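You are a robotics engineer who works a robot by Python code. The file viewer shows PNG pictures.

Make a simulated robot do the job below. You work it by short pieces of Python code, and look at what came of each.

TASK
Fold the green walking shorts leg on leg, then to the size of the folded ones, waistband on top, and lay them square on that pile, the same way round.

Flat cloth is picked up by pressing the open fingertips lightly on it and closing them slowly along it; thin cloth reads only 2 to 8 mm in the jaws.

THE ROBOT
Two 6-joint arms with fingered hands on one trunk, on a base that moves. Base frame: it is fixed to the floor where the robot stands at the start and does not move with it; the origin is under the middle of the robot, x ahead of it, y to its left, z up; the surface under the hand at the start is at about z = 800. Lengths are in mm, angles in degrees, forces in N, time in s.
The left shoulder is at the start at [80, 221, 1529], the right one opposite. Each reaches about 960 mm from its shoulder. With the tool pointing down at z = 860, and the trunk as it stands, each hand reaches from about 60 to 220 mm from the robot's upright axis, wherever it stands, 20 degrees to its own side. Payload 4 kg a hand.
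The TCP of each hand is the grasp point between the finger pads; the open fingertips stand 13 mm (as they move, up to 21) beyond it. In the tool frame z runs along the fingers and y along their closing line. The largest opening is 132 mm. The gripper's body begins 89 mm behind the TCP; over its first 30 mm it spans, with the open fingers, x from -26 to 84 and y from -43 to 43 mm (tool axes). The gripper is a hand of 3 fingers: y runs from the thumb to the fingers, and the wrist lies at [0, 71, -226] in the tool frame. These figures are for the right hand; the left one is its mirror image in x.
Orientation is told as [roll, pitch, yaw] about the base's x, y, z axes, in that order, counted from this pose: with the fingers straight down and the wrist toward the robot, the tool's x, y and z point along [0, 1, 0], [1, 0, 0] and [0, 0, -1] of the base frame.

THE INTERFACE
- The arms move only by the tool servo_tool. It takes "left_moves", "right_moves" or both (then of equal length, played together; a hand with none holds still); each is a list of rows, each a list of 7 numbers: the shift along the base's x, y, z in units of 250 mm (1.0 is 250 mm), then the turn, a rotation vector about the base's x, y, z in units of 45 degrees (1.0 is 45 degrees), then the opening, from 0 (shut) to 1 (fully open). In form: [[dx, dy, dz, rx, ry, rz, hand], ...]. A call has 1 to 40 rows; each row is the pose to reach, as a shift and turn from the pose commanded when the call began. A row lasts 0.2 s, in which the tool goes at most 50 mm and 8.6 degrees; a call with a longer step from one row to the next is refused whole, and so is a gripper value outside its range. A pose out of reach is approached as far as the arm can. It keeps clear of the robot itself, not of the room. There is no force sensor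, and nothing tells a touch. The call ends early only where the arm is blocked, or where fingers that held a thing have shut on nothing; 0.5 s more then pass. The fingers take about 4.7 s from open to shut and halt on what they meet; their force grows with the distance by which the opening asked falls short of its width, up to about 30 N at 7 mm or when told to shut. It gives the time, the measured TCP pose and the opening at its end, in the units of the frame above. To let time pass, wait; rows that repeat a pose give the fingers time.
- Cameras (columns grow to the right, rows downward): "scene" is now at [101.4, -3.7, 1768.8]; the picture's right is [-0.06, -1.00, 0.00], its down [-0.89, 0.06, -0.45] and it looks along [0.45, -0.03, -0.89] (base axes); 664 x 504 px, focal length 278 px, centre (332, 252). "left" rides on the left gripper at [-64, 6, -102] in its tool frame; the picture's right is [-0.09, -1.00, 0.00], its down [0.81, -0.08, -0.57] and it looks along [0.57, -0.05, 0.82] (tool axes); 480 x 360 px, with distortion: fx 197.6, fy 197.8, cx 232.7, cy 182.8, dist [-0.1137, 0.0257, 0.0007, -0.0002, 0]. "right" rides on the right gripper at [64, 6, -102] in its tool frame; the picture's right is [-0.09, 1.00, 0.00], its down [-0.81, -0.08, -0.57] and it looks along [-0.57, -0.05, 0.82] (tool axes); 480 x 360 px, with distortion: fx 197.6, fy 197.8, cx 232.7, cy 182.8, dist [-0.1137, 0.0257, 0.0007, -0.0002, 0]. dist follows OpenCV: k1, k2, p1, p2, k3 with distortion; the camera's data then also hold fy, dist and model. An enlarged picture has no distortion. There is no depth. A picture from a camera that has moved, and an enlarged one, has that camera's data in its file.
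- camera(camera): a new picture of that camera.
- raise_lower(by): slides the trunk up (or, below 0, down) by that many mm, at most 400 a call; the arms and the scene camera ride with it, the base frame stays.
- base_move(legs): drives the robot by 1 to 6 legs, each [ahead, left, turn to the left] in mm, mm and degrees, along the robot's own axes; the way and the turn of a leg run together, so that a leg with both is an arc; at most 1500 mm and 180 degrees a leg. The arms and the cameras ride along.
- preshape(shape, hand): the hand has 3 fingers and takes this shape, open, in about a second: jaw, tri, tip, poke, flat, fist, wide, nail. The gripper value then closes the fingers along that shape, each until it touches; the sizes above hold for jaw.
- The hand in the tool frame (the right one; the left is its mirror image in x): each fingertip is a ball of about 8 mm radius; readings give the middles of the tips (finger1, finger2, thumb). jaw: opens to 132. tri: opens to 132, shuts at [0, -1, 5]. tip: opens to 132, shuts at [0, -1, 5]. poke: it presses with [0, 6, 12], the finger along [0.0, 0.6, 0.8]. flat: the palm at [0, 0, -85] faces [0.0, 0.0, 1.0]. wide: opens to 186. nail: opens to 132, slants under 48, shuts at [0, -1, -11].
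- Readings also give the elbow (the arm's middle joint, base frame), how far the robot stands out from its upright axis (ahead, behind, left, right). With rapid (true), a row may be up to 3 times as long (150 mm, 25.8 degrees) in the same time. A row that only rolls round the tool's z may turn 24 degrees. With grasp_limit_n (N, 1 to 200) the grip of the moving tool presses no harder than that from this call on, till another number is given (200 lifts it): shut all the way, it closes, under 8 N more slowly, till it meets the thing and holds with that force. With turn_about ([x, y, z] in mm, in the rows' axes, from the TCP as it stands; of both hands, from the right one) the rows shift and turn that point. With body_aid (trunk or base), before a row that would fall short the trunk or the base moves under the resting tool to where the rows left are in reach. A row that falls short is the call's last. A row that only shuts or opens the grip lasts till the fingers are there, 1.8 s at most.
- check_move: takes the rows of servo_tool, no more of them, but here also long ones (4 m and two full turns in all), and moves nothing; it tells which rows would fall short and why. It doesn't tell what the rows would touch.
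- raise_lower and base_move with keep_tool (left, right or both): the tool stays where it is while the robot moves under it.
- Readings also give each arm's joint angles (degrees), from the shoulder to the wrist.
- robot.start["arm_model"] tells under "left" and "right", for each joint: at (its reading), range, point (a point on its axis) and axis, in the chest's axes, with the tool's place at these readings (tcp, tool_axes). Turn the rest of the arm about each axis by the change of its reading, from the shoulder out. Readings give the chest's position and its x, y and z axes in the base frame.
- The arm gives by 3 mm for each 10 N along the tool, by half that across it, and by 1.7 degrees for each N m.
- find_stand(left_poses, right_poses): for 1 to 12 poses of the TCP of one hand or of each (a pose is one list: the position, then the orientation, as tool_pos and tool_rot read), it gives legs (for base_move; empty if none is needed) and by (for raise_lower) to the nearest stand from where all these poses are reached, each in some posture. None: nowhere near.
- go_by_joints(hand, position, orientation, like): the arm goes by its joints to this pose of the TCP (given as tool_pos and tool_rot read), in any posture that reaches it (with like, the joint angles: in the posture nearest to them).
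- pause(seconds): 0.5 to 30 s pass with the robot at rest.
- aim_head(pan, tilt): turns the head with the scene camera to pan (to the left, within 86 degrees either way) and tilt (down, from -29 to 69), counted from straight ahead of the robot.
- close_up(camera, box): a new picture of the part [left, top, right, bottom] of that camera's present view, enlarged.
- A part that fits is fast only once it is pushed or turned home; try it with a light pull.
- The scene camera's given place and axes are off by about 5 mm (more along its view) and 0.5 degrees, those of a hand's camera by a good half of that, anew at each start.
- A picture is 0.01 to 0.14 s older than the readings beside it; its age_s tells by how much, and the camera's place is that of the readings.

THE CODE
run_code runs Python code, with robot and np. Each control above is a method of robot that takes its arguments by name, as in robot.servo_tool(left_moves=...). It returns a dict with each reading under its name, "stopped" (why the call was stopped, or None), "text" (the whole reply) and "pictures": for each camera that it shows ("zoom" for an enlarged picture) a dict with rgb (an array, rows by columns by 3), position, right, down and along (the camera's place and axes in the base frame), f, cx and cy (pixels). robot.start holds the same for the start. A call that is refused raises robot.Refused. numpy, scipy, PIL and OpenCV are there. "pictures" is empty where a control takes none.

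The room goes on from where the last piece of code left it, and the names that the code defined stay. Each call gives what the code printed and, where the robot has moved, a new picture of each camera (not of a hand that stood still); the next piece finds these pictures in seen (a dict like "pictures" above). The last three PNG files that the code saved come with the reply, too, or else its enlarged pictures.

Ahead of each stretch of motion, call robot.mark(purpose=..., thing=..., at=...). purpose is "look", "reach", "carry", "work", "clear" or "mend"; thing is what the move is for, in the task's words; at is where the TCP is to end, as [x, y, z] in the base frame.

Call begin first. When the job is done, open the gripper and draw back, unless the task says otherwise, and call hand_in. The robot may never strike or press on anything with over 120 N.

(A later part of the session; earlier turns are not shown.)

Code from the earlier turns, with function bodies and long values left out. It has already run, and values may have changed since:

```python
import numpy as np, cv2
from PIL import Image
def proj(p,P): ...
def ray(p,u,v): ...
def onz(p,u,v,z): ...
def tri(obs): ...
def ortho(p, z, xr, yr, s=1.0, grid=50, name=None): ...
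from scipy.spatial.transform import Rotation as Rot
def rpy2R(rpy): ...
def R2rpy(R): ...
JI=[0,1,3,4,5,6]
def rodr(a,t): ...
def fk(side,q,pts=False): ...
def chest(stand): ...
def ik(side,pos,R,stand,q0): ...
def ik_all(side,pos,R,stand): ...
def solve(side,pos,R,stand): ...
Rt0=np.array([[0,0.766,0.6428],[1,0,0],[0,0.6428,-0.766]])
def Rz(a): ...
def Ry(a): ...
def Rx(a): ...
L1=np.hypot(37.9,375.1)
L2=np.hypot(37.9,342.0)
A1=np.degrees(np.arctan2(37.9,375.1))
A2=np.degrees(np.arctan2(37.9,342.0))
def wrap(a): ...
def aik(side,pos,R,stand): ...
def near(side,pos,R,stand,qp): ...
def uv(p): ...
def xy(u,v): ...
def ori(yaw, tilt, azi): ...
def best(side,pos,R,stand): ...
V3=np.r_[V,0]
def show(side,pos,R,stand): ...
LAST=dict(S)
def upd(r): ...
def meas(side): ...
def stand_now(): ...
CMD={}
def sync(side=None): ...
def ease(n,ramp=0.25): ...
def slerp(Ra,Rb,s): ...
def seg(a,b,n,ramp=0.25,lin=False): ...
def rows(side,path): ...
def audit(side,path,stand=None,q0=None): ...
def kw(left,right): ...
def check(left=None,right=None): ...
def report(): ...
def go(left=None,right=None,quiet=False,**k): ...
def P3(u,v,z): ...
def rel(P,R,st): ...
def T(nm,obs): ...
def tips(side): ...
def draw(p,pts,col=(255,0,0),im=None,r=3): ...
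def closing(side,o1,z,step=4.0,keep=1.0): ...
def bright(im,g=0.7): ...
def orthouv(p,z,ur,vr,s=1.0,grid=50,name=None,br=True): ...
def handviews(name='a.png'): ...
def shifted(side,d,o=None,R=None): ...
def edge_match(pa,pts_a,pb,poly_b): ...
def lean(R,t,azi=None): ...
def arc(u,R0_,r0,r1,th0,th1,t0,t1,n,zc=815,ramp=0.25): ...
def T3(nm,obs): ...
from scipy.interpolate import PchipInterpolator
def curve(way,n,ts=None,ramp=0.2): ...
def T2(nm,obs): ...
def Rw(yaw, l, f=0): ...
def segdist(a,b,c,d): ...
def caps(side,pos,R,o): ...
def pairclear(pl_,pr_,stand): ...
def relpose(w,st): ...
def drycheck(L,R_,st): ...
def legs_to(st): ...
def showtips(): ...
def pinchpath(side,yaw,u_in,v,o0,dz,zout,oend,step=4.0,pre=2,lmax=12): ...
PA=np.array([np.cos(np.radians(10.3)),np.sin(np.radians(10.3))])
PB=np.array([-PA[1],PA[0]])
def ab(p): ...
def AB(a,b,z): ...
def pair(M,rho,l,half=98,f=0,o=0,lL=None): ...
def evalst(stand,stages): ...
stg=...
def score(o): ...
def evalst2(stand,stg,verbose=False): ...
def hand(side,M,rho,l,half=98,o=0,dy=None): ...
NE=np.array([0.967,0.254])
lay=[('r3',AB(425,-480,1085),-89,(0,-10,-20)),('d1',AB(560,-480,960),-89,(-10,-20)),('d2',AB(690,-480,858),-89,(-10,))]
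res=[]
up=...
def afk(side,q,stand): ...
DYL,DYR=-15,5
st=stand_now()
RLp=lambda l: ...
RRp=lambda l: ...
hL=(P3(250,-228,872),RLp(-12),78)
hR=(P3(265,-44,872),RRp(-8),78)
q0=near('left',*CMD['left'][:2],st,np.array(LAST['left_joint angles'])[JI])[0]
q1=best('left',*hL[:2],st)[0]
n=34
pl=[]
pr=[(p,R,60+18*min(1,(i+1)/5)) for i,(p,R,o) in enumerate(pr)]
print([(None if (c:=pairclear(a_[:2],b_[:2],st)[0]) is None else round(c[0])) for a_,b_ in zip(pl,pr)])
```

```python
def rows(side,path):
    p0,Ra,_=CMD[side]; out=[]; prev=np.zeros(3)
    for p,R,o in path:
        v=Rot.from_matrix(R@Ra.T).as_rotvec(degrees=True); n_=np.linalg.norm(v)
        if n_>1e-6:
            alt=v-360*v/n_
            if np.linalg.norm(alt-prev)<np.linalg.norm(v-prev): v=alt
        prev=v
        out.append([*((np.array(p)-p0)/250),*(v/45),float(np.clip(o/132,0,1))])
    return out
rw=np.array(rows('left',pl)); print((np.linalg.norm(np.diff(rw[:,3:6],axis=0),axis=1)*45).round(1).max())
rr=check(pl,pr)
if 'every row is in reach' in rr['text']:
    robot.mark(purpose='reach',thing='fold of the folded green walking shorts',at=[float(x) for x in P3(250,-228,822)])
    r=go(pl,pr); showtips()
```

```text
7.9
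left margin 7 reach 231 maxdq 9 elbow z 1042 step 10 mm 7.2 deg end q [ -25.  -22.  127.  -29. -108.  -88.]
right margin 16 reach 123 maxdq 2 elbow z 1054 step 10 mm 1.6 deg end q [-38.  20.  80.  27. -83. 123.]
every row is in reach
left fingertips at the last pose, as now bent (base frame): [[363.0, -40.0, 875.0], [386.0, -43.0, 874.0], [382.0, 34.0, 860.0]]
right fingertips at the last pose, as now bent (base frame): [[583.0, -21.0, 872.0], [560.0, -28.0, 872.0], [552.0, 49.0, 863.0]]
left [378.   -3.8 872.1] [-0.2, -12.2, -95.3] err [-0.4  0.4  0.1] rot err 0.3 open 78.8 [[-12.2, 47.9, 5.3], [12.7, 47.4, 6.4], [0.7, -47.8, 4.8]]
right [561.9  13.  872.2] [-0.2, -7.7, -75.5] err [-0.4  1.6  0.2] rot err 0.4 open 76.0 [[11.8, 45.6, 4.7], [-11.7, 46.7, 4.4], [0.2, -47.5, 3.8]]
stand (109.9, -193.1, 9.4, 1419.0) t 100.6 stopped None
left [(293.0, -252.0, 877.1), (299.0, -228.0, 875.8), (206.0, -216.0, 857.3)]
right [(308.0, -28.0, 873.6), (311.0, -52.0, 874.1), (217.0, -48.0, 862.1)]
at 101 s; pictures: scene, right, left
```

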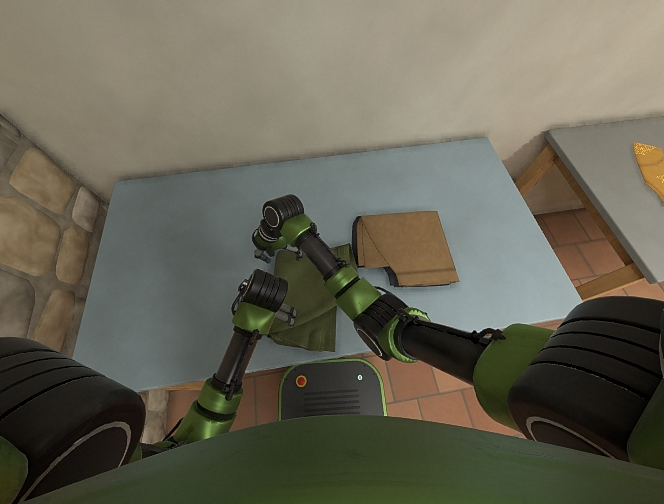

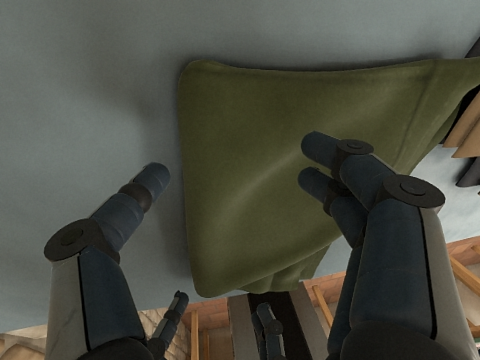

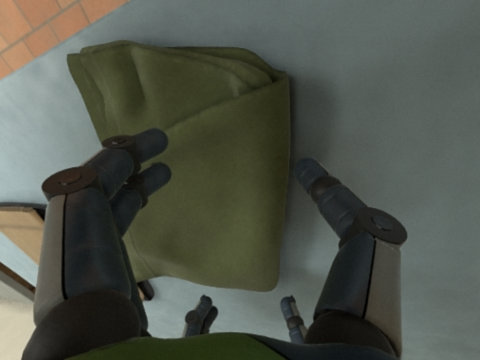

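```python
r15,l15=seen['right'],seen['left']
A15=robot.close_up(camera='scene',box=[235,225,405,360])['pictures']['zoom']
a=robot.close_up(camera='left',box=[50,20,330,230])['pictures']['zoom']
Image.fromarray(bright(a['rgb'])).resize((960,716)).save('b.png')
def mark_tips(im,ur,vr,s):
    for sd in('left','right'):
        for t in tips(sd):
            u_,v_=uv(t); cv2.circle(im,(int((u_-ur[0])*s),int((vr[1]-v_)*s)),int(8*s),(255,0,0),1)
    return im
A=mark_tips(orthouv(l15,822,(130,560),(-370,80),1.6,50),(130,560),(-370,80),1.6); B=mark_tips(orthouv(r15,822,(130,560),(-370,80),1.6,50),(130,560),(-370,80),1.6)
Image.fromarray(np.hstack([A,B])).save('a.png')
Image.fromarray(bright(A15['rgb'])).resize((996,756)).save('c.png')
T3('nose side corner',[(l15,286,76),(r15,203,296)])
T3('nose centre corner',[(l15,270,290),(r15,190,62)])
```

```text
nose side corner [ 220. -275.] 833 [3.7 3.7]
nose centre corner [242.  14.] 813 [0.8 0.8]
at 101 s; pictures: b.png, a.png, c.png
```

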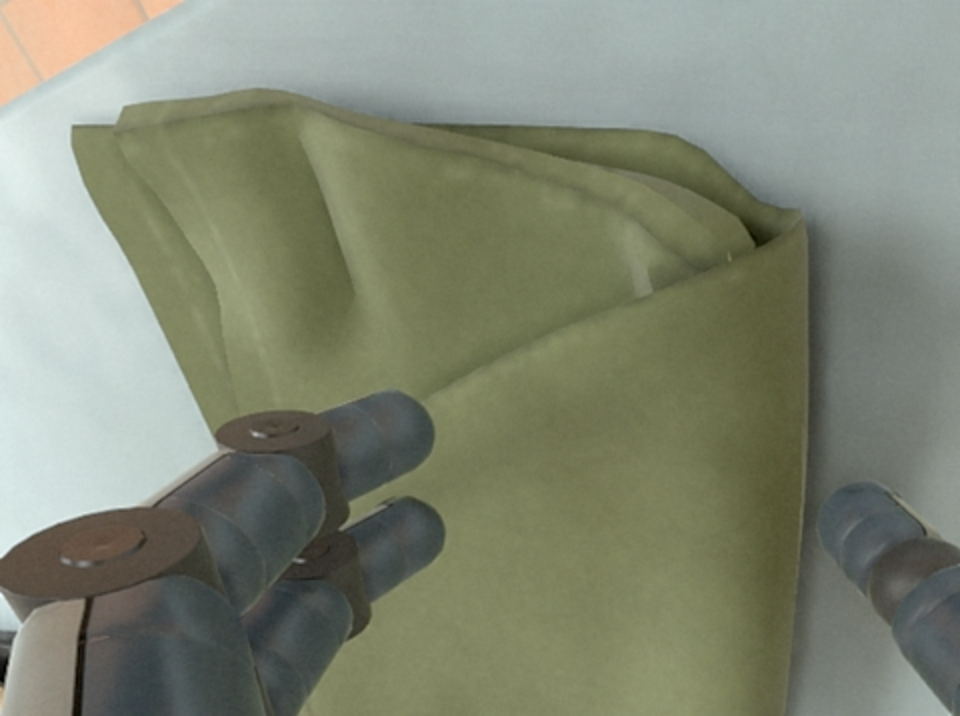

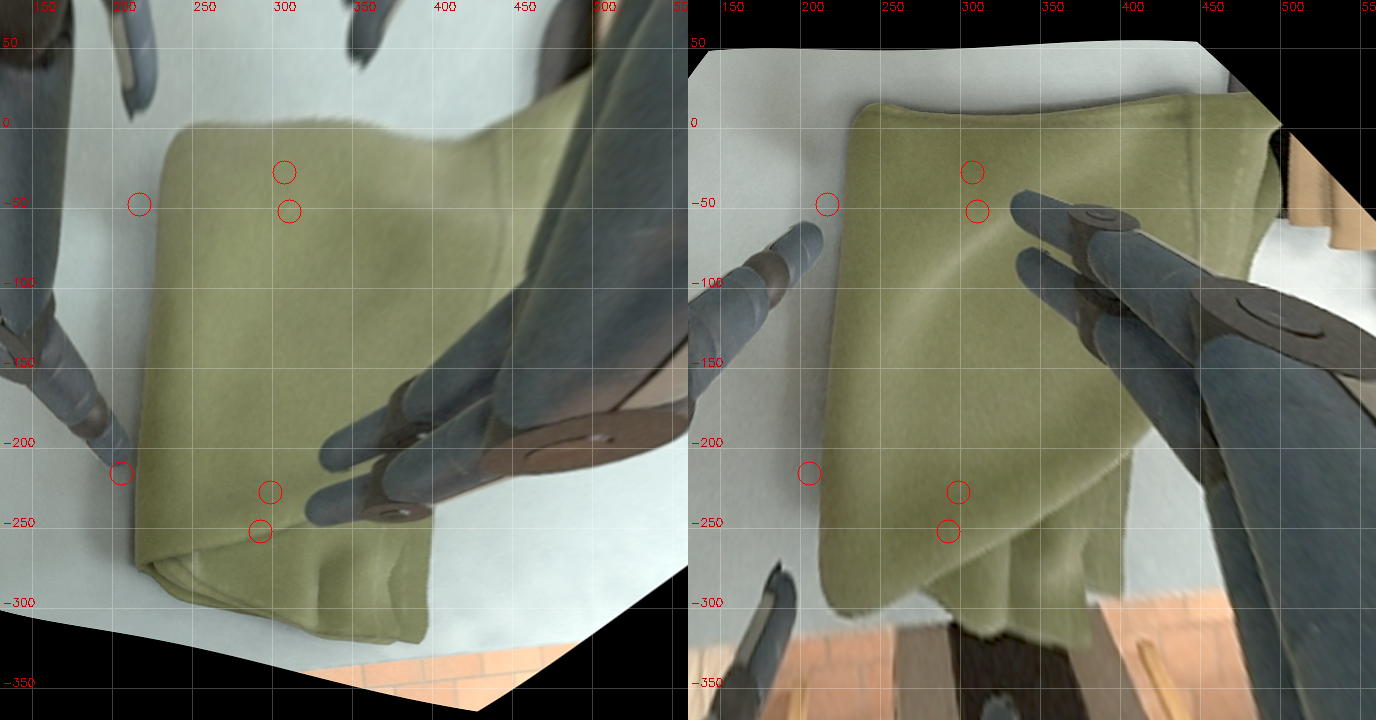

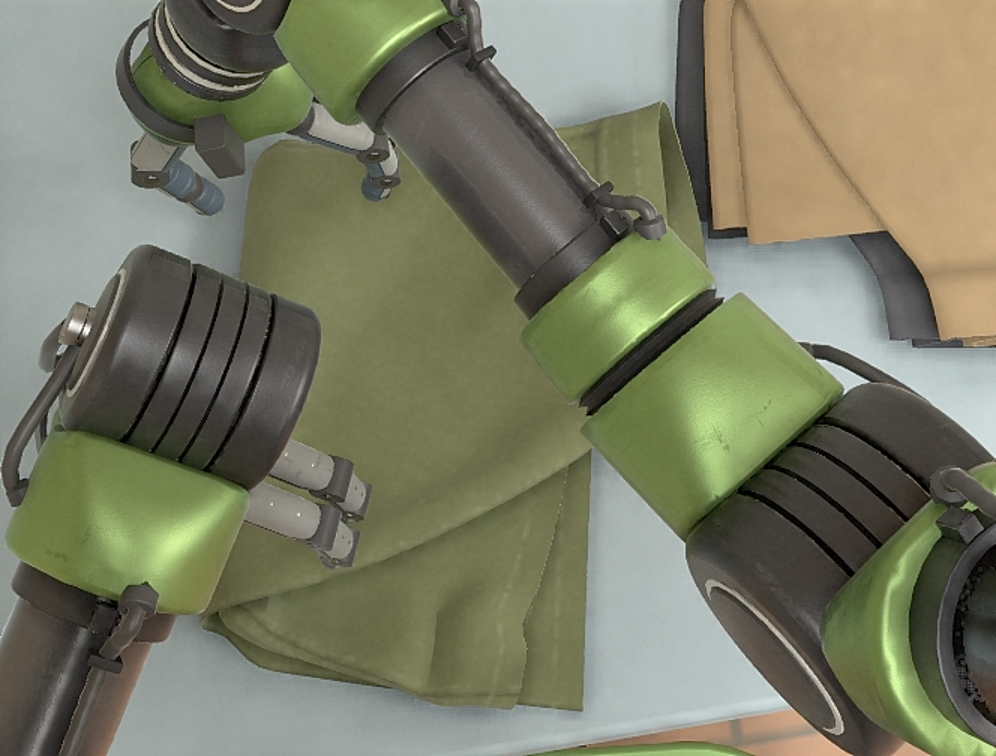

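```python
def ppose(Rf,Pin,o,dz,zout,oend,lmax=14):
    oo=max(o,oend); D=oo+17.0; l=min(np.degrees(np.arcsin(min(dz/D,0.9))),lmax); R=Rf(-l)
    e=R[:,1]  # thumb -> fingers
    pin=np.r_[Pin,zout+D*e[2]]; pout=pin-D*e
    return ((pin+pout)/2-4.7*R[:,2],R,o)
PinL=xy(293,-230); PinR=xy(309,-38)
pl=seg(CMD['left'],ppose(RLp,PinL,78,12,809.5,22),8); pr=seg(CMD['right'],ppose(RRp,PinR,78,12,809.5,22),8)
rr=check(pl,pr)
if 'every row is in reach' in rr['text']:
    r=go(pl,pr); showtips()
```

```text
left margin 7 reach 281 maxdq 2 elbow z 1055 step 9 mm 0.8 deg end q [ -28.  -21.  117.  -33. -102.  -82.]
right margin 33 reach 93 maxdq 2 elbow z 1080 step 9 mm 0.1 deg end q [-37.  21.  71.  28. -75. 119.]
every row is in reach
left fingertips at the last pose, as now bent (base frame): [[371.0, -45.0, 821.0], [395.0, -47.0, 820.0], [392.0, 48.0, 810.0]]
right fingertips at the last pose, as now bent (base frame): [[586.0, -26.0, 821.0], [563.0, -33.0, 821.0], [551.0, 62.0, 810.0]]
left [388.   1. 821.] [-0.4, -7.5, -95.3] err [-0.1  0.4  0.8] rot err 0.5 open 79.2 [[-12.2, 47.9, 5.3], [12.7, 47.4, 6.4], [0.7, -47.8, 4.8]]
right [562.7  15.5 820.8] [-0.2, -7.4, -75.6] err [-0.9  0.3  0.6] rot err 0.3 open 77.0 [[12.2, 47.6, 4.9], [-11.7, 46.7, 4.4], [0.2, -47.5, 3.8]]
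stand (109.9, -193.1, 9.4, 1419.0) t 102.7 stopped None
left [(290.0, -242.0, 822.1), (296.0, -218.0, 820.8), (201.0, -205.0, 810.0)]
right [(308.0, -27.0, 822.0), (309.0, -51.0, 822.5), (215.0, -47.0, 810.9)]
at 103 s; pictures: scene, right, left
```

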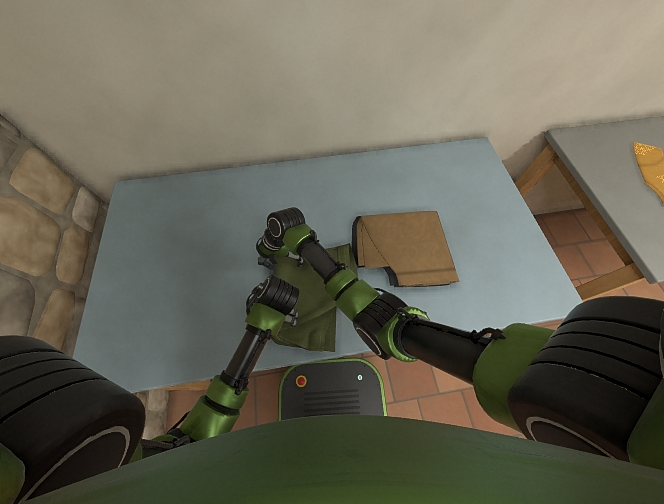

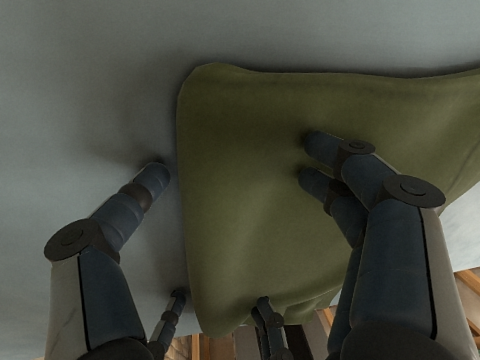

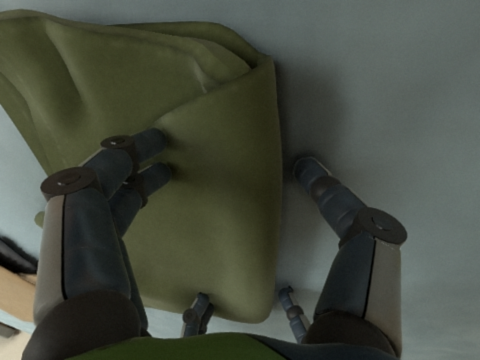

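```python
def ppath(side,Rf,Pin,o0,dz,zout,oend,step=4.0):
    out=seg(CMD[side],ppose(Rf,Pin,o0,dz,zout,oend),2,lin=True); o=o0
    while o>0:
        o=o-step if o-step>3 else 0
        out.append(ppose(Rf,Pin,o,dz,zout,oend))
    return out+[out[-1]]
pl=ppath('left',RLp,PinL,78,9,808.8,26); pr=ppath('right',RRp,PinR,78,9,809.2,26)
audit('left',pl);audit('right',pr)
r=go(pl,pr); showtips()
a=robot.close_up(camera='left',box=[100,50,370,252])['pictures']['zoom']
b=robot.close_up(camera='right',box=[100,50,370,252])['pictures']['zoom']
Image.fromarray(bright(np.hstack([a['rgb'],b['rgb']]))).resize((1536,573)).save('a.png')
```

```text
left margin 12 reach 277 maxdq 2 elbow z 1055 step 2 mm 1.0 deg end q [ -30.  -21.  117.  -28. -102.  -80.]
right margin 37 reach 93 maxdq 1 elbow z 1078 step 2 mm 1.0 deg end q [-37.  20.  72.  24. -78. 120.]
left [385.5 -25.1 819.3] [0.1, -12.2, -95.6] err [-0.1 -0.1  1.4] rot err 0.2 open 15.1 [[-12.0, 12.4, 4.1], [11.9, 11.5, 2.6], [0.5, -8.8, 1.1]]
right [569.2  -9.5 819.2] [0.1, -12.3, -75.6] err [-0.8  0.2  0.9] rot err 0.3 open 18.0 [[12.0, 11.1, 3.3], [-11.7, 10.9, 3.5], [0.3, -8.9, 0.3]]
stand (109.9, -193.2, 9.4, 1419.0) t 108.2 stopped None
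left [(281.0, -239.0, 817.9), (286.0, -216.0, 819.2), (264.0, -222.0, 816.4)]
right [(297.0, -28.0, 818.4), (299.0, -51.0, 818.1), (278.0, -41.0, 817.0)]
at 108 s; pictures: scene, right, left, a.png
```

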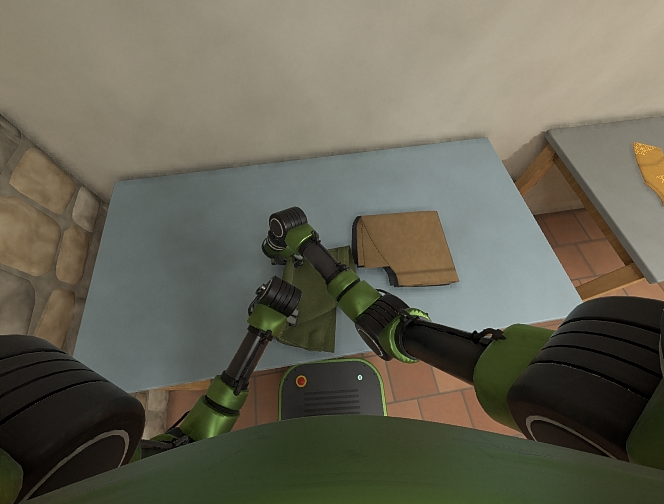

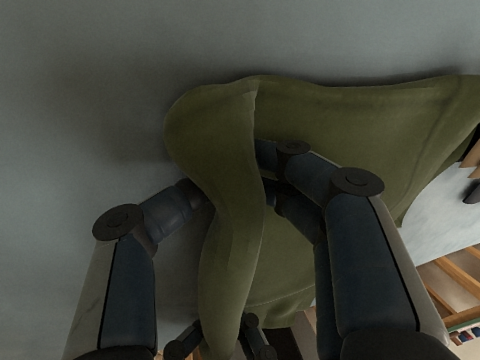

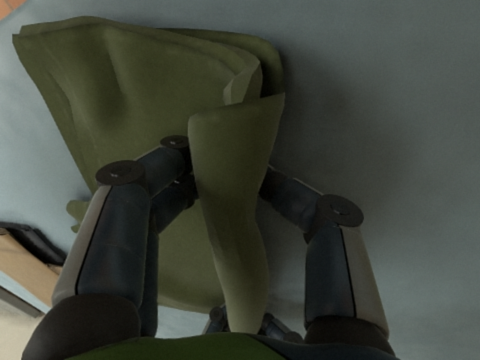

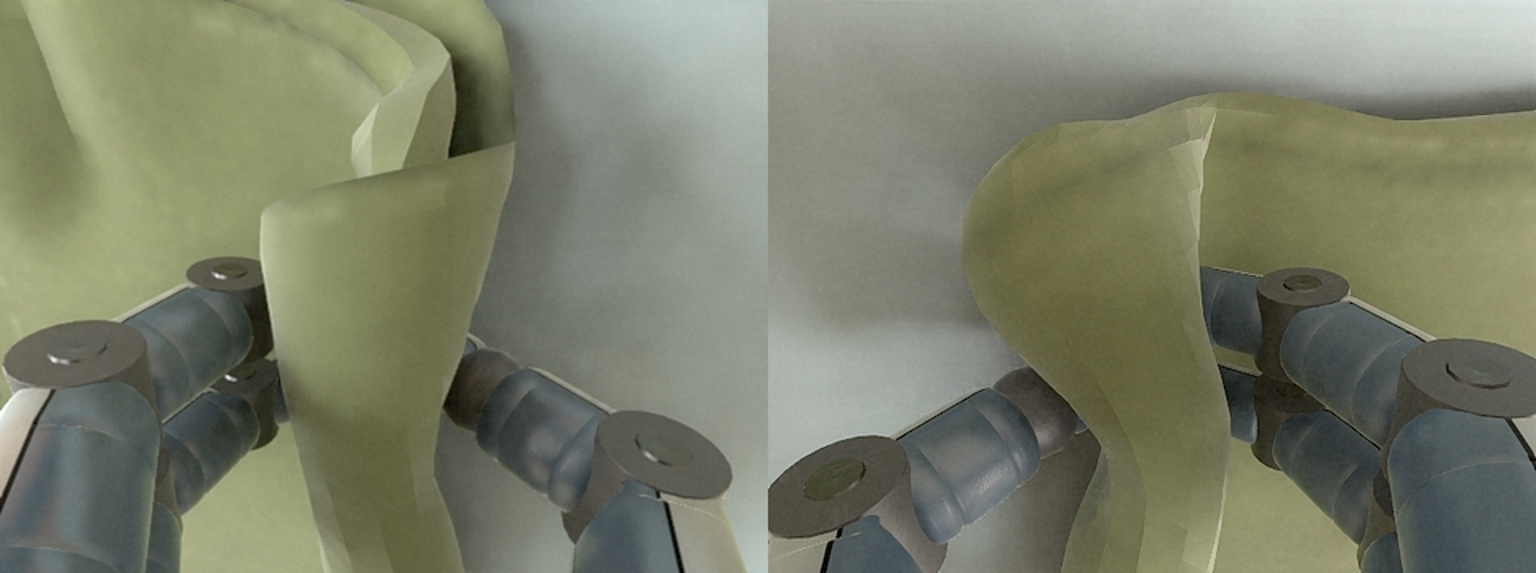

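```python
G={s:CMD[s][0].copy() for s in('left','right')}; M0=(G['left']+G['right'])/2; M0[2]=0
print(uv(M0),[uv(G[s]) for s in G])
OFF={s:np.r_[(G[s]-M0)[:2],0] for s in G}; RF={'left':RLp,'right':RRp}
def H(side,M,rho,l,o=0): Q=Rz(rho); return (np.array(M,float)+Q@OFF[side],Q@RF[side](l),o)
def Hpath(way,n,ts=None,ramp=0.25):
    """way: (M,rho,lL,lR)"""
    X=np.array([[*w[0],w[1],w[2],w[3]] for w in way],float)
    if ts is None: ts=np.linspace(0,1,len(way))
    f=PchipInterpolator(ts,X,axis=0); L=[];R_=[]
    for s in ease(n,ramp):
        x=f(s); L.append(H('left',x[:3],x[3],x[4])); R_.append(H('right',x[:3],x[3],x[5]))
    return L,R_
def audit2(L,R_,stand):
    mL=[];mR=[];cl=[]
    for a_,b_ in zip(L,R_):
        c,a,b=pairclear(a_[:2],b_[:2],stand)
        mL.append(None if a is None else (round(a[1]),round(a[2]))); mR.append(None if b is None else (round(b[1]),round(b[2]))); cl.append(None if c is None else round(c[0]))
    k=max(1,len(L)//7); print(' L',mL[::k],mL[-1]); print(' R',mR[::k],mR[-1]); print(' clear',cl[::k])
u0,v0=uv(M0); st=stand_now(); stU=(st[0],st[1],st[2],1584)
RHO=-87.7
w1=[(P3(u0,v0,818),0,-12,-12),(P3(u0+10,v0,850),0,-20,-20),(P3(u0+26,v0,880),0,-28,-26)]
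L1_,R1_=Hpath(w1,8); print('peel'); audit2(L1_,R1_,st)
for S2 in [(185,-250,0,1584),(185,-235,2,1584),(200,-260,0,1584),(195,-240,5,1584)]:
    print('S2',S2,'edge clearance',round(243-NE@np.array(S2[:2])))
    Ms=AB(420,-486,1058); relM=Rz(-S2[2])@(Ms-np.array([S2[0],S2[1],0])); Mp=Rz(st[2])@relM+np.array([st[0],st[1],0]); rp=RHO+st[2]-S2[2]
    w2=[(P3(u0+26,v0,1045),0,-28,-26),(P3(u0+95,v0-10,1056),-25,-22,-18),(0.45*P3(u0+95,v0-10,1058)+0.55*Mp,-55,-12,-12),(Mp,rp,-10,-12)]
    L2_,R2_=Hpath(w2,20); audit2(L2_,R2_,stU)
    w3=[(Ms,RHO,-10,-12),(AB(545,-486,942),RHO,-18,-18),(AB(658,-486,850),RHO,-12,-12)]
    L3_,R3_=Hpath(w3,20); audit2(L3_,R3_,S2)
```

```text
[ 279. -132.] [array([ 272., -224.]), array([287., -40.])]
peel
 L [(13, 283), (12, 291), (12, 300), (11, 309), (10, 316), (9, 323), (8, 327), (8, 328)] (8, 328)
 R [(37, 96), (35, 98), (32, 101), (30, 104), (27, 107), (25, 111), (23, 114), (23, 115)] (23, 115)
 clear [39, 38, 36, 36, 35, 36, 36, 37]
S2 (185, -250, 0, 1584) edge clearance 128
 L [(8, 328), (8, 328), (8, 327), (9, 323), (10, 316), (14, 311), (17, 301), (20, 290), (23, 279), (24, 273)] (24, 273)
 R [(22, 117), (22, 129), (22, 156), (23, 192), (24, 233), (23, 278), (19, 310), (17, 332), (16, 346), (15, 352)] (15, 352)
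 clear [38, 45, 56, 69, 76, 79, 80, 81, 81, 81]
 L [(24, 271), (26, 255), (30, 222), (31, 182), (29, 144), (27, 109), (26, 77), (26, 48), (27, 28), (29, 18)] (29, 17)
 R [(15, 350), (14, 328), (12, 287), (11, 237), (10, 192), (10, 151), (10, 113), (11, 80), (12, 56), (13, 44)] (13, 43)
 clear [81, 80, 78, 76, 76, 76, 76, 77, 79, 80]
S2 (185, -235, 2, 1584) edge clearance 124
 L [(8, 328), (8, 328), (8, 327), (9, 323), (10, 315), (13, 307), (16, 294), (20, 279), (22, 266), (24, 259)] (24, 258)
 R [(23, 117), (22, 129), (22, 155), (23, 192), (24, 234), (25, 281), (22, 314), (19, 336), (17, 349), (16, 354)] (16, 355)
 clear [38, 45, 56, 69, 76, 79, 80, 81, 81, 81]
 L [(24, 256), (26, 240), (30, 208), (32, 169), (30, 131), (28, 97), (27, 65), (28, 37), (30, 17), (27, 7)] (25, 6)
 R [(16, 352), (18, 331), (16, 290), (14, 242), (13, 197), (13, 156), (13, 118), (14, 85), (15, 61), (16, 50)] (16, 48)
 clear [81, 80, 78, 76, 76, 76, 76, 77, 79, 80]
S2 (200, -260, 0, 1584) edge clearance 116
 L [(8, 328), (8, 328), (8, 327), (9, 322), (11, 317), (14, 315), (17, 309), (20, 299), (22, 291), (23, 286)] (23, 285)
 R [(22, 117), (22, 129), (22, 156), (23, 192), (24, 233), (22, 281), (18, 316), (15, 340), (14, 355), (14, 361)] (14, 362)
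 clear [38, 45, 56, 69, 76, 79, 80, 81, 81, 81]
 L [(24, 283), (26, 267), (30, 235), (32, 195), (29, 157), (27, 122), (25, 90), (25, 61), (26, 40), (27, 31)] (27, 30)
 R [(13, 359), (12, 338), (11, 296), (9, 247), (8, 202), (8, 161), (8, 123), (9, 90), (10, 65), (11, 54)] (11, 53)
 clear [81, 80, 78, 76, 76, 76, 76, 77, 79, 80]
S2 (195, -240, 5, 1584) edge clearance 115
 L [(8, 328), (8, 328), (8, 327), (9, 323), (10, 316), (12, 308), (15, 296), (19, 281), (22, 267), (24, 259)] (24, 258)
 R [(23, 117), (22, 128), (22, 155), (23, 192), (24, 235), (25, 287), (22, 323), (17, 347), (15, 361), (14, 367)] (13, 367)
 clear [38, 45, 57, 69, 76, 79, 80, 81, 81, 81]
 L [(24, 256), (26, 240), (30, 208), (32, 168), (30, 131), (28, 96), (27, 65), (28, 36), (30, 16), (26, 7)] (25, 6)
 R [(14, 365), (18, 344), (17, 304), (15, 255), (14, 211), (13, 170), (13, 133), (13, 99), (15, 75), (15, 64)] (16, 62)
 clear [81, 80, 78, 76, 76, 76, 76, 77, 79, 80]
at 108 s; pictures: none, as the robot has not moved
```

```python
S2=(195,-255,0,1584)
robot.mark(purpose='carry',thing='folded green walking shorts onto the pile',at=[float(x) for x in H('right',AB(658,-486,850),RHO,-12)[0]])
rr=check(L1_,R1_)
if 'every row is in reach' in rr['text']:
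    r=go(L1_,R1_)
    if not r['stopped'] and LAST['left_opening']>8 and LAST['right_opening']>8:
        r=upd(robot.raise_lower(by=164)); sync(); report()
```

```text
left margin 8 reach 283 maxdq 3 elbow z 1054 step 11 mm 2.7 deg end q [ -20.  -20.  126.  -12. -107.  -89.]
right margin 23 reach 96 maxdq 3 elbow z 1080 step 11 mm 2.7 deg end q [-40.  23.  78.  11. -92. 126.]
every row is in reach
left fingertips at the last pose, as now bent (base frame): [[376.0, -61.0, 882.0], [401.0, -62.0, 883.0], [390.0, -42.0, 875.0]]
right fingertips at the last pose, as now bent (base frame): [[588.0, -42.0, 882.0], [565.0, -48.0, 882.0], [572.0, -26.0, 876.0]]
left [389.6 -49.9 880.5] [-0.1, -28.0, -95.6] err [-0.4  0.4  0.5] rot err 0.2 open 14.8 [[-12.0, 12.4, 4.1], [12.6, 11.5, 3.8], [-0.3, -8.2, -0.6]]
right [573.7 -34.3 879.8] [-0.3, -26.1, -75.5] err [-0.6  0.6 -0.2] rot err 0.3 open 16.6 [[12.0, 11.1, 3.3], [-11.7, 10.9, 3.5], [0.3, -8.9, 0.3]]
stand (109.9, -193.1, 9.4, 1419.0) t 110.4 stopped None
left [ 390.   -49.3 1043.1] [-0.1, -28.0, -95.6] err [0. 0. 0.] rot err 0.0 open 14.8 [[-12.0, 12.4, 4.1], [12.6, 11.5, 3.8], [-0.3, -8.2, -0.6]]
right [ 573.1  -34.1 1042.9] [-0.3, -26.1, -75.5] err [0. 0. 0.] rot err 0.0 open 16.6 [[12.0, 11.1, 3.3], [-11.7, 10.9, 3.5], [0.3, -8.9, 0.3]]
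stand (109.9, -193.1, 9.4, 1582.9) t 112.9 stopped None
at 113 s; pictures: scene, right, left
```

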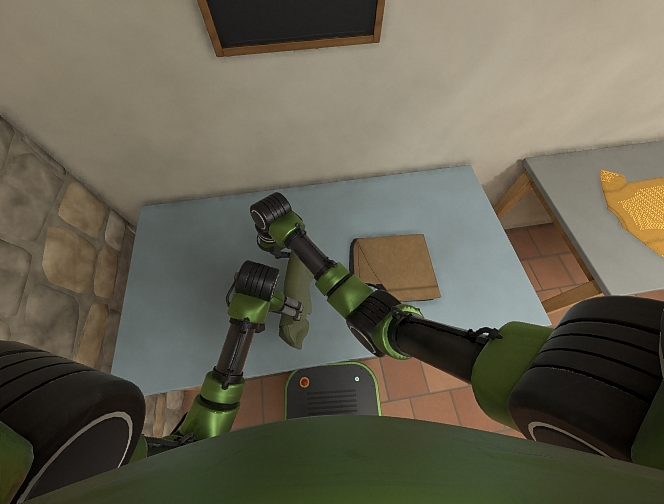

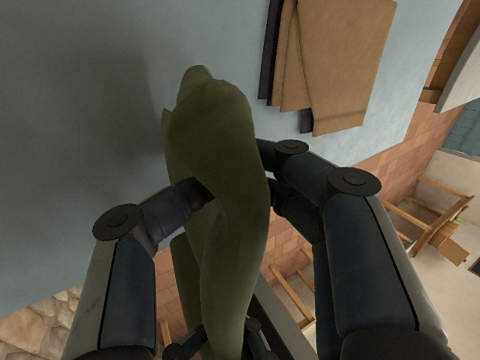

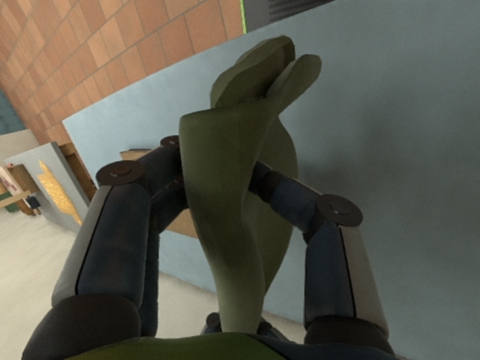

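```python
st=stand_now()
Ms=AB(415,-486,1058); relM=Rz(-S2[2])@(Ms-np.array([S2[0],S2[1],0])); Mp=Rz(st[2])@relM+np.array([st[0],st[1],0]); rp=RHO+st[2]-S2[2]
w2=[(P3(u0+26,v0,1043),0,-28,-26),(P3(u0+92,v0-12,1056),-25,-22,-18),(0.45*P3(u0+92,v0-12,1058)+0.55*Mp,-55,-12,-12),(Mp,rp,-10,-12)]
L2_,R2_=Hpath(w2,26,ramp=0.35)
rr=check(L2_,R2_)
if 'every row is in reach' in rr['text']:
    r=go(L2_,R2_)
    if not r['stopped']:
        print(legs_to(S2))
        r=upd(robot.base_move(legs=legs_to(S2))); sync(); report()
        print([ab(CMD[s][0]) for s in CMD])
```

```text
left margin 8 reach 282 maxdq 4 elbow z 1206 step 12 mm 6.0 deg end q [ -57.   -6.  117.  -24.  -92. -131.]
right margin 14 reach 116 maxdq 5 elbow z 1206 step 29 mm 5.8 deg end q [  7. -25. 133.  11. -82. 157.]
every row is in reach
left fingertips at the last pose, as now bent (base frame): [[390.0, -192.0, 1057.0], [393.0, -216.0, 1057.0], [412.0, -202.0, 1058.0]]
right fingertips at the last pose, as now bent (base frame): [[452.0, -396.0, 1058.0], [442.0, -374.0, 1058.0], [465.0, -376.0, 1057.0]]
left [ 404.  -202.6 1059.3] [0.0, -10.0, -173.6] err [-0.2 -0.3  1.3] rot err 0.2 open 14.4 [[-12.0, 12.4, 4.1], [11.8, 10.9, 3.4], [-0.3, -8.2, -0.6]]
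right [ 457.3 -381.2 1059.3] [0.2, -12.2, -153.8] err [ 0.7 -1.4  1.3] rot err 0.3 open 16.2 [[12.0, 11.1, 3.3], [-11.7, 10.9, 3.5], [0.3, -8.9, 0.3]]
stand (109.9, -193.1, 9.4, 1582.8) t 120.9 stopped None
[[73.84741388999667, -74.96785619023346, -9.4]]
left [ 476.4 -317.4 1059.7] [0.0, -9.9, 176.9] err [0. 0. 0.] rot err 0.0 open 14.4 [[-12.0, 12.4, 4.1], [11.8, 10.9, 3.4], [-0.3, -8.2, -0.6]]
right [ 499.7 -502.1 1059.6] [0.5, -12.1, -163.2] err [0. 0. 0.] rot err 0.0 open 16.2 [[12.0, 11.1, 3.3], [-11.7, 10.9, 3.5], [0.3, -8.9, 0.3]]
stand (190.7, -261.2, 0.4, 1582.8) t 123.0 stopped None
[array([ 412., -397.]), array([ 402., -583.])]
at 123 s; pictures: scene, right, left
```

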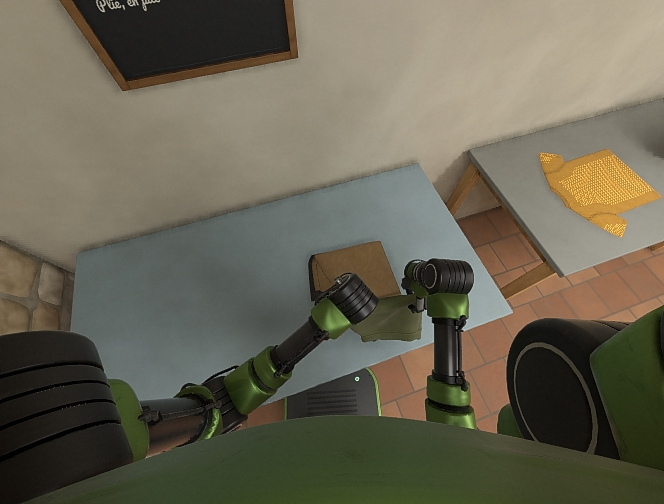

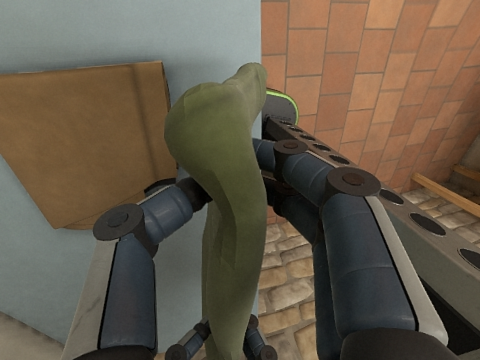

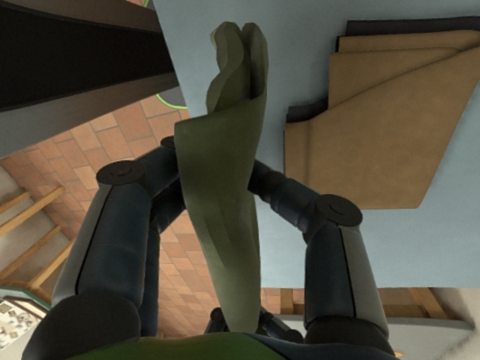

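```python
r16,l16,sc16=seen['right'],seen['left'],seen['scene']
A16=robot.close_up(camera='scene',box=[295,230,455,352])['pictures']['zoom']
Image.fromarray(bright(A16['rgb'])).resize((1162,882)).save('a.png')
def orthoab(p,z,ar=(380,780),br=(-700,-250),s=1.5,grid=50,name=None):
    as_=np.arange(ar[1],ar[0],-1/s); bs=np.arange(br[1],br[0],-1/s)
    Aa,Bb=np.meshgrid(as_,bs,indexing='ij')
    P=np.stack([Aa*PA[0]+Bb*PB[0],Aa*PA[1]+Bb*PB[1],np.full_like(Aa,z)],-1)
    m=proj(p,P).astype(np.float32); im=bright(np.ascontiguousarray(cv2.remap(p['rgb'],m[...,0],m[...,1],cv2.INTER_CUBIC)))
    ov=im.copy(); ga=range(int(np.ceil(ar[0]/grid))*grid,ar[1]+1,grid); gb=range(int(np.ceil(br[0]/grid))*grid,br[1]+1,grid)
    for a_ in ga: r_=int((ar[1]-a_)*s); cv2.line(ov,(0,r_),(im.shape[1],r_),(255,255,255),1)
    for b_ in gb: c_=int((br[1]-b_)*s); cv2.line(ov,(c_,0),(c_,im.shape[0]),(255,255,255),1)
    im=cv2.addWeighted(im,0.75,ov,0.25,0)
    for a_ in ga: cv2.putText(im,str(a_),(2,int((ar[1]-a_)*s)-2),0,0.38,(200,0,0),1)
    for b_ in gb: cv2.putText(im,str(b_),(int((br[1]-b_)*s)+1,10),0,0.38,(200,0,0),1)
    pile=np.array([(452,-630),(726,-631),(723,-348),(533,-316),(530,-418),(452,-437)],float)
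    cv2.polylines(im,[np.stack([(br[1]-pile[:,1])*s,(ar[1]-pile[:,0])*s],1).round().astype(np.int32)],True,(255,0,0),1)
    if name: Image.fromarray(im).save(name)
    return im
Image.fromarray(np.hstack([orthoab(p,827,s=1.15) for p in (l16,A16,r16)])).save('b.png')
```

```text
at 126 s; pictures: a.png, b.png
```

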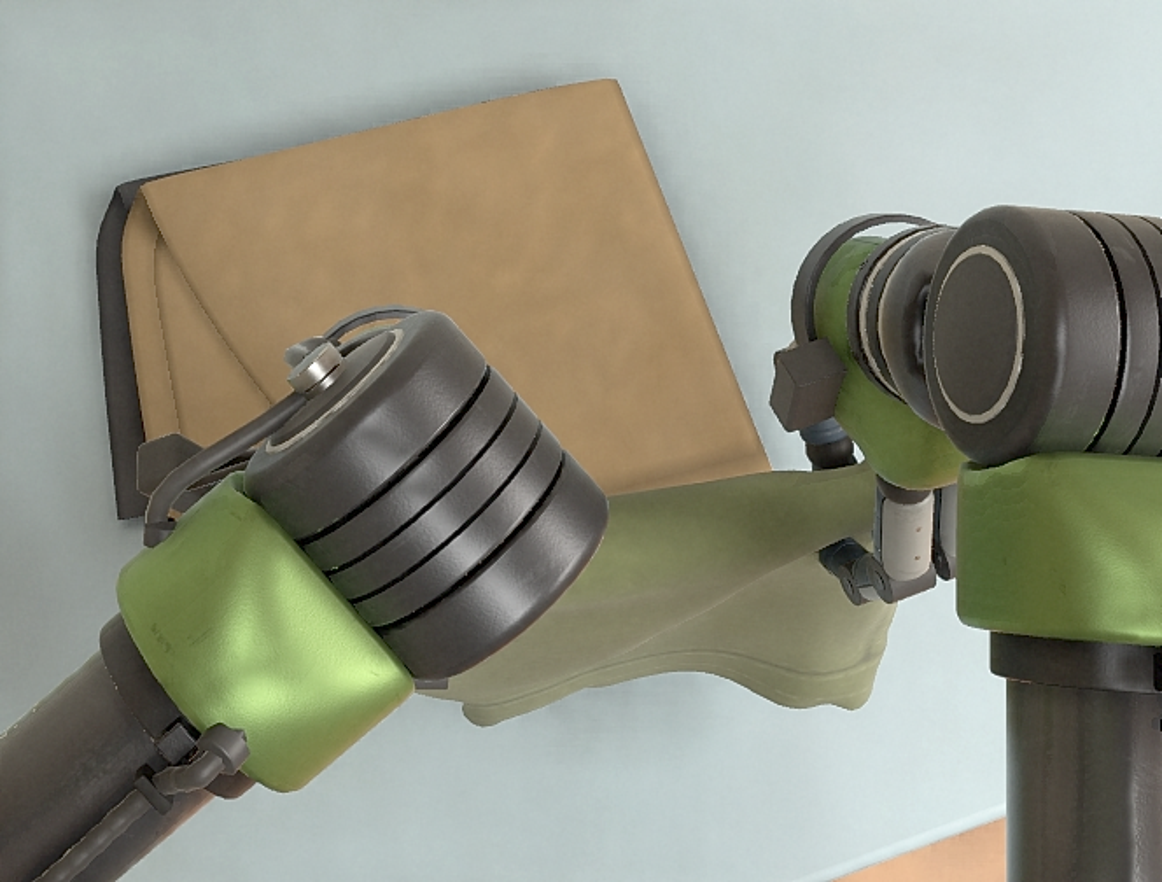

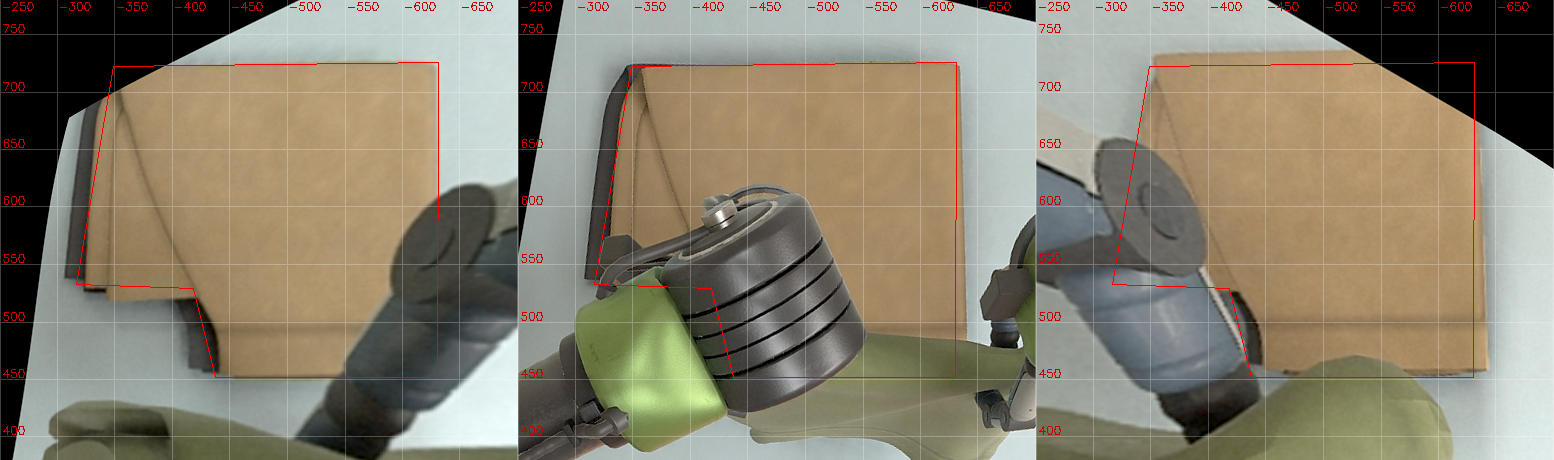

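```python
Mc=(CMD['left'][0]+CMD['right'][0])/2; print(ab(Mc),Mc[2])
w3=[(Mc,RHO,-10,-12),(AB(428,-486,1024),RHO,-12,-13),(AB(470,-484,1008),RHO,-15,-15),(AB(540,-484,956),RHO,-19,-19),(AB(610,-484,896),RHO,-17,-17),(AB(659,-484,851),RHO,-11,-11)]
d=np.r_[0,np.cumsum([np.linalg.norm(w3[i+1][0]-w3[i][0]) for i in range(len(w3)-1)])]
L3_,R3_=Hpath(w3,30,ts=d/d[-1],ramp=0.2)
rr=check(L3_,R3_)
if 'every row is in reach' in rr['text']:
    r=go(L3_,R3_)
    A17=robot.close_up(camera='scene',box=[295,220,455,342])['pictures']['zoom']
    Image.fromarray(bright(A17['rgb'])).resize((1162,882)).save('a.png')
```

```text
[ 407. -490.] 1059.65
left margin 23 reach 28 maxdq 4 elbow z 1206 step 15 mm 1.2 deg end q [ -28.   23.   44.  -18.  -42. -145.]
right margin 7 reach 51 maxdq 4 elbow z 1206 step 15 mm 1.2 deg end q [ -3.  16.  56.  10. -43. 161.]
every row is in reach
left fingertips at the last pose, as now bent (base frame): [[713.0, -255.0, 849.0], [713.0, -279.0, 848.0], [733.0, -268.0, 849.0]]
right fingertips at the last pose, as now bent (base frame): [[740.0, -465.0, 849.0], [733.0, -442.0, 849.0], [756.0, -447.0, 848.0]]
left [ 724.6 -268.5  852.3] [-0.1, -11.3, 176.9] err [ 1.  -1.9  1.3] rot err 0.3 open 14.0 [[-12.0, 12.4, 4.1], [11.8, 10.9, 3.4], [-0.3, -8.9, 0.3]]
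right [ 746.8 -451.5  851.5] [0.1, -11.4, -163.0] err [ 0.5 -1.3  0.5] rot err 0.5 open 15.8 [[12.0, 11.1, 3.3], [-11.7, 10.9, 3.5], [0.3, -8.9, 0.3]]
stand (190.7, -261.2, 0.4, 1582.9) t 134.9 stopped None
at 135 s; pictures: scene, right, left, a.png
```

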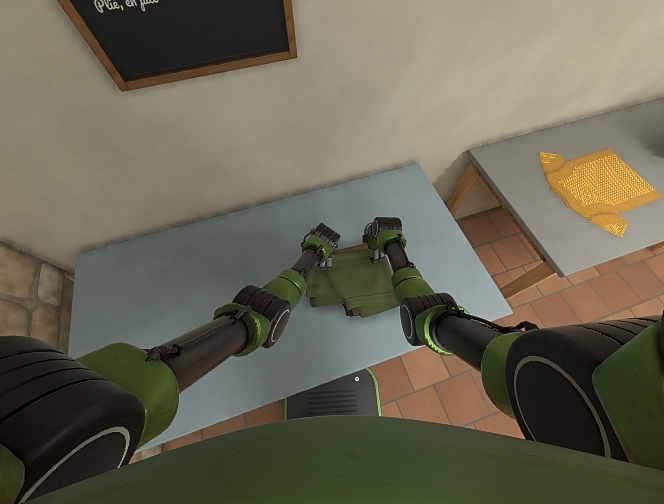

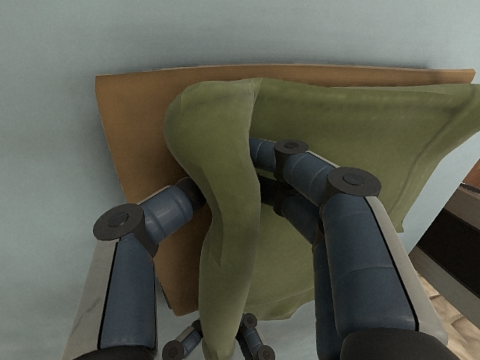

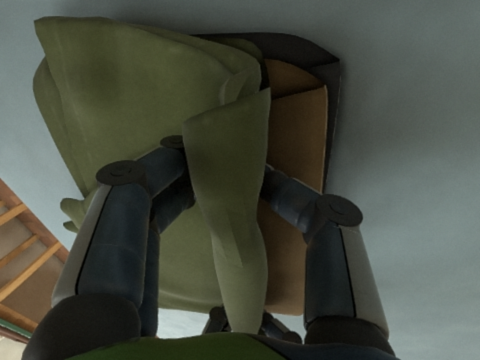

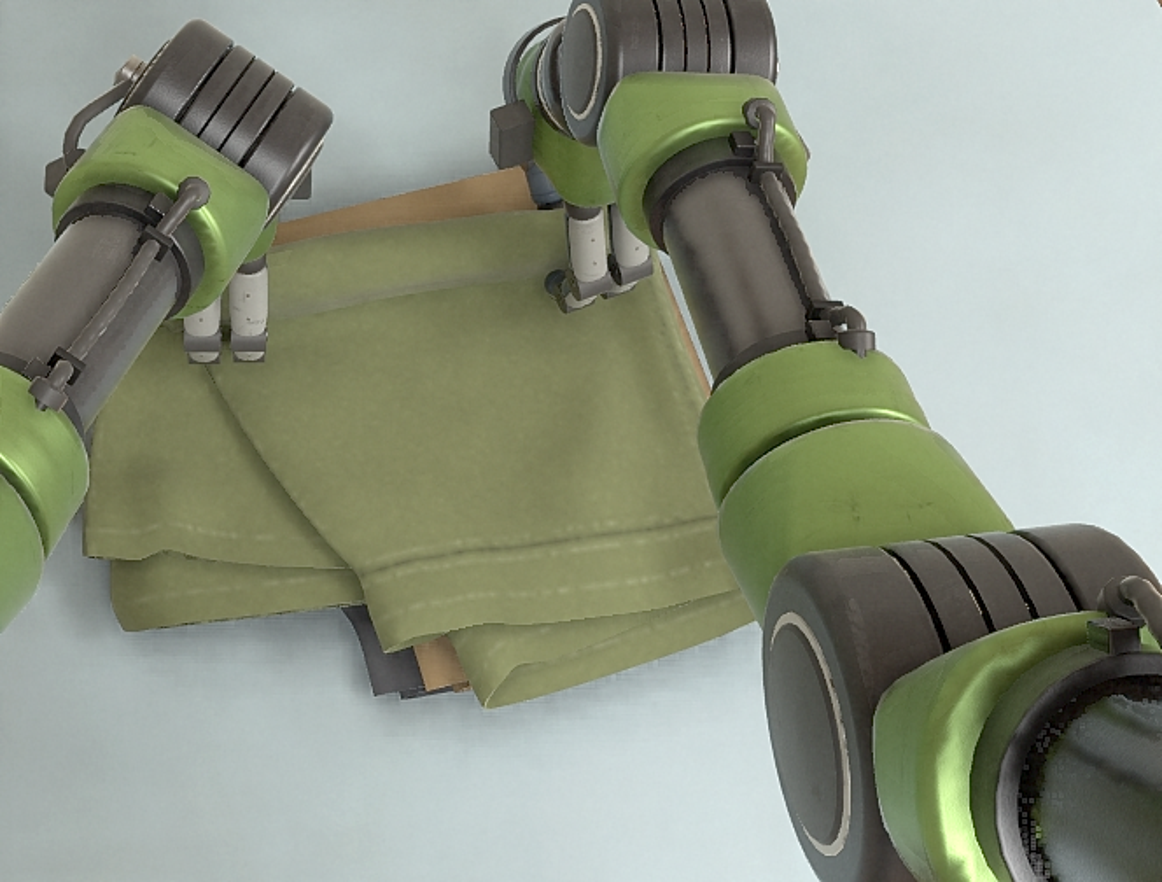

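```python
r17,l17=seen['right'],seen['left']
Image.fromarray(np.hstack([orthoab(p,838,s=1.15) for p in (l17,A17,r17)])).save('b.png')
def T4(nm,obs):
    X,e=tri(obs); print(nm,ab(X),round(X[2]),np.round(e,1)); return X
T4('hem top corner',[(A17,84/1.75,556/1.75),(l17,35,17)])
T4('hem low corner',[(A17,122/1.75,631/1.75),(l17,33,78)])
T4('tan far right',[(A17,524/1.75,166/1.75),(r17,96,76)])
print('tan near right',ab(onz(r17,475,70,828)),'tan far left',ab(onz(l17,326,86,828)))
print('green crease',[ab(onz(r17,*p,838)) for p in [(260,78),(330,86),(400,87),(470,84)]])
print('waist',[ab(onz(A17,p[0]/1.75,p[1]/1.75,838)) for p in [(386,651),(485,708),(735,590),(755,622)]])
```

```text
hem top corner [ 557. -293.] 840 [1.8 1.8]
hem low corner [ 515. -312.] 832 [6.1 6.1]
tan far right [ 791. -621.] 681 [7.2 7.2]
tan near right [ 452. -642.] tan far left [ 720. -353.]
green crease [array([ 637., -630.]), array([ 591., -627.]), array([ 534., -629.]), array([ 465., -633.])]
waist [array([ 473., -431.]), array([ 435., -471.]), array([ 462., -610.]), array([ 444., -614.])]
at 135 s; pictures: b.png
```

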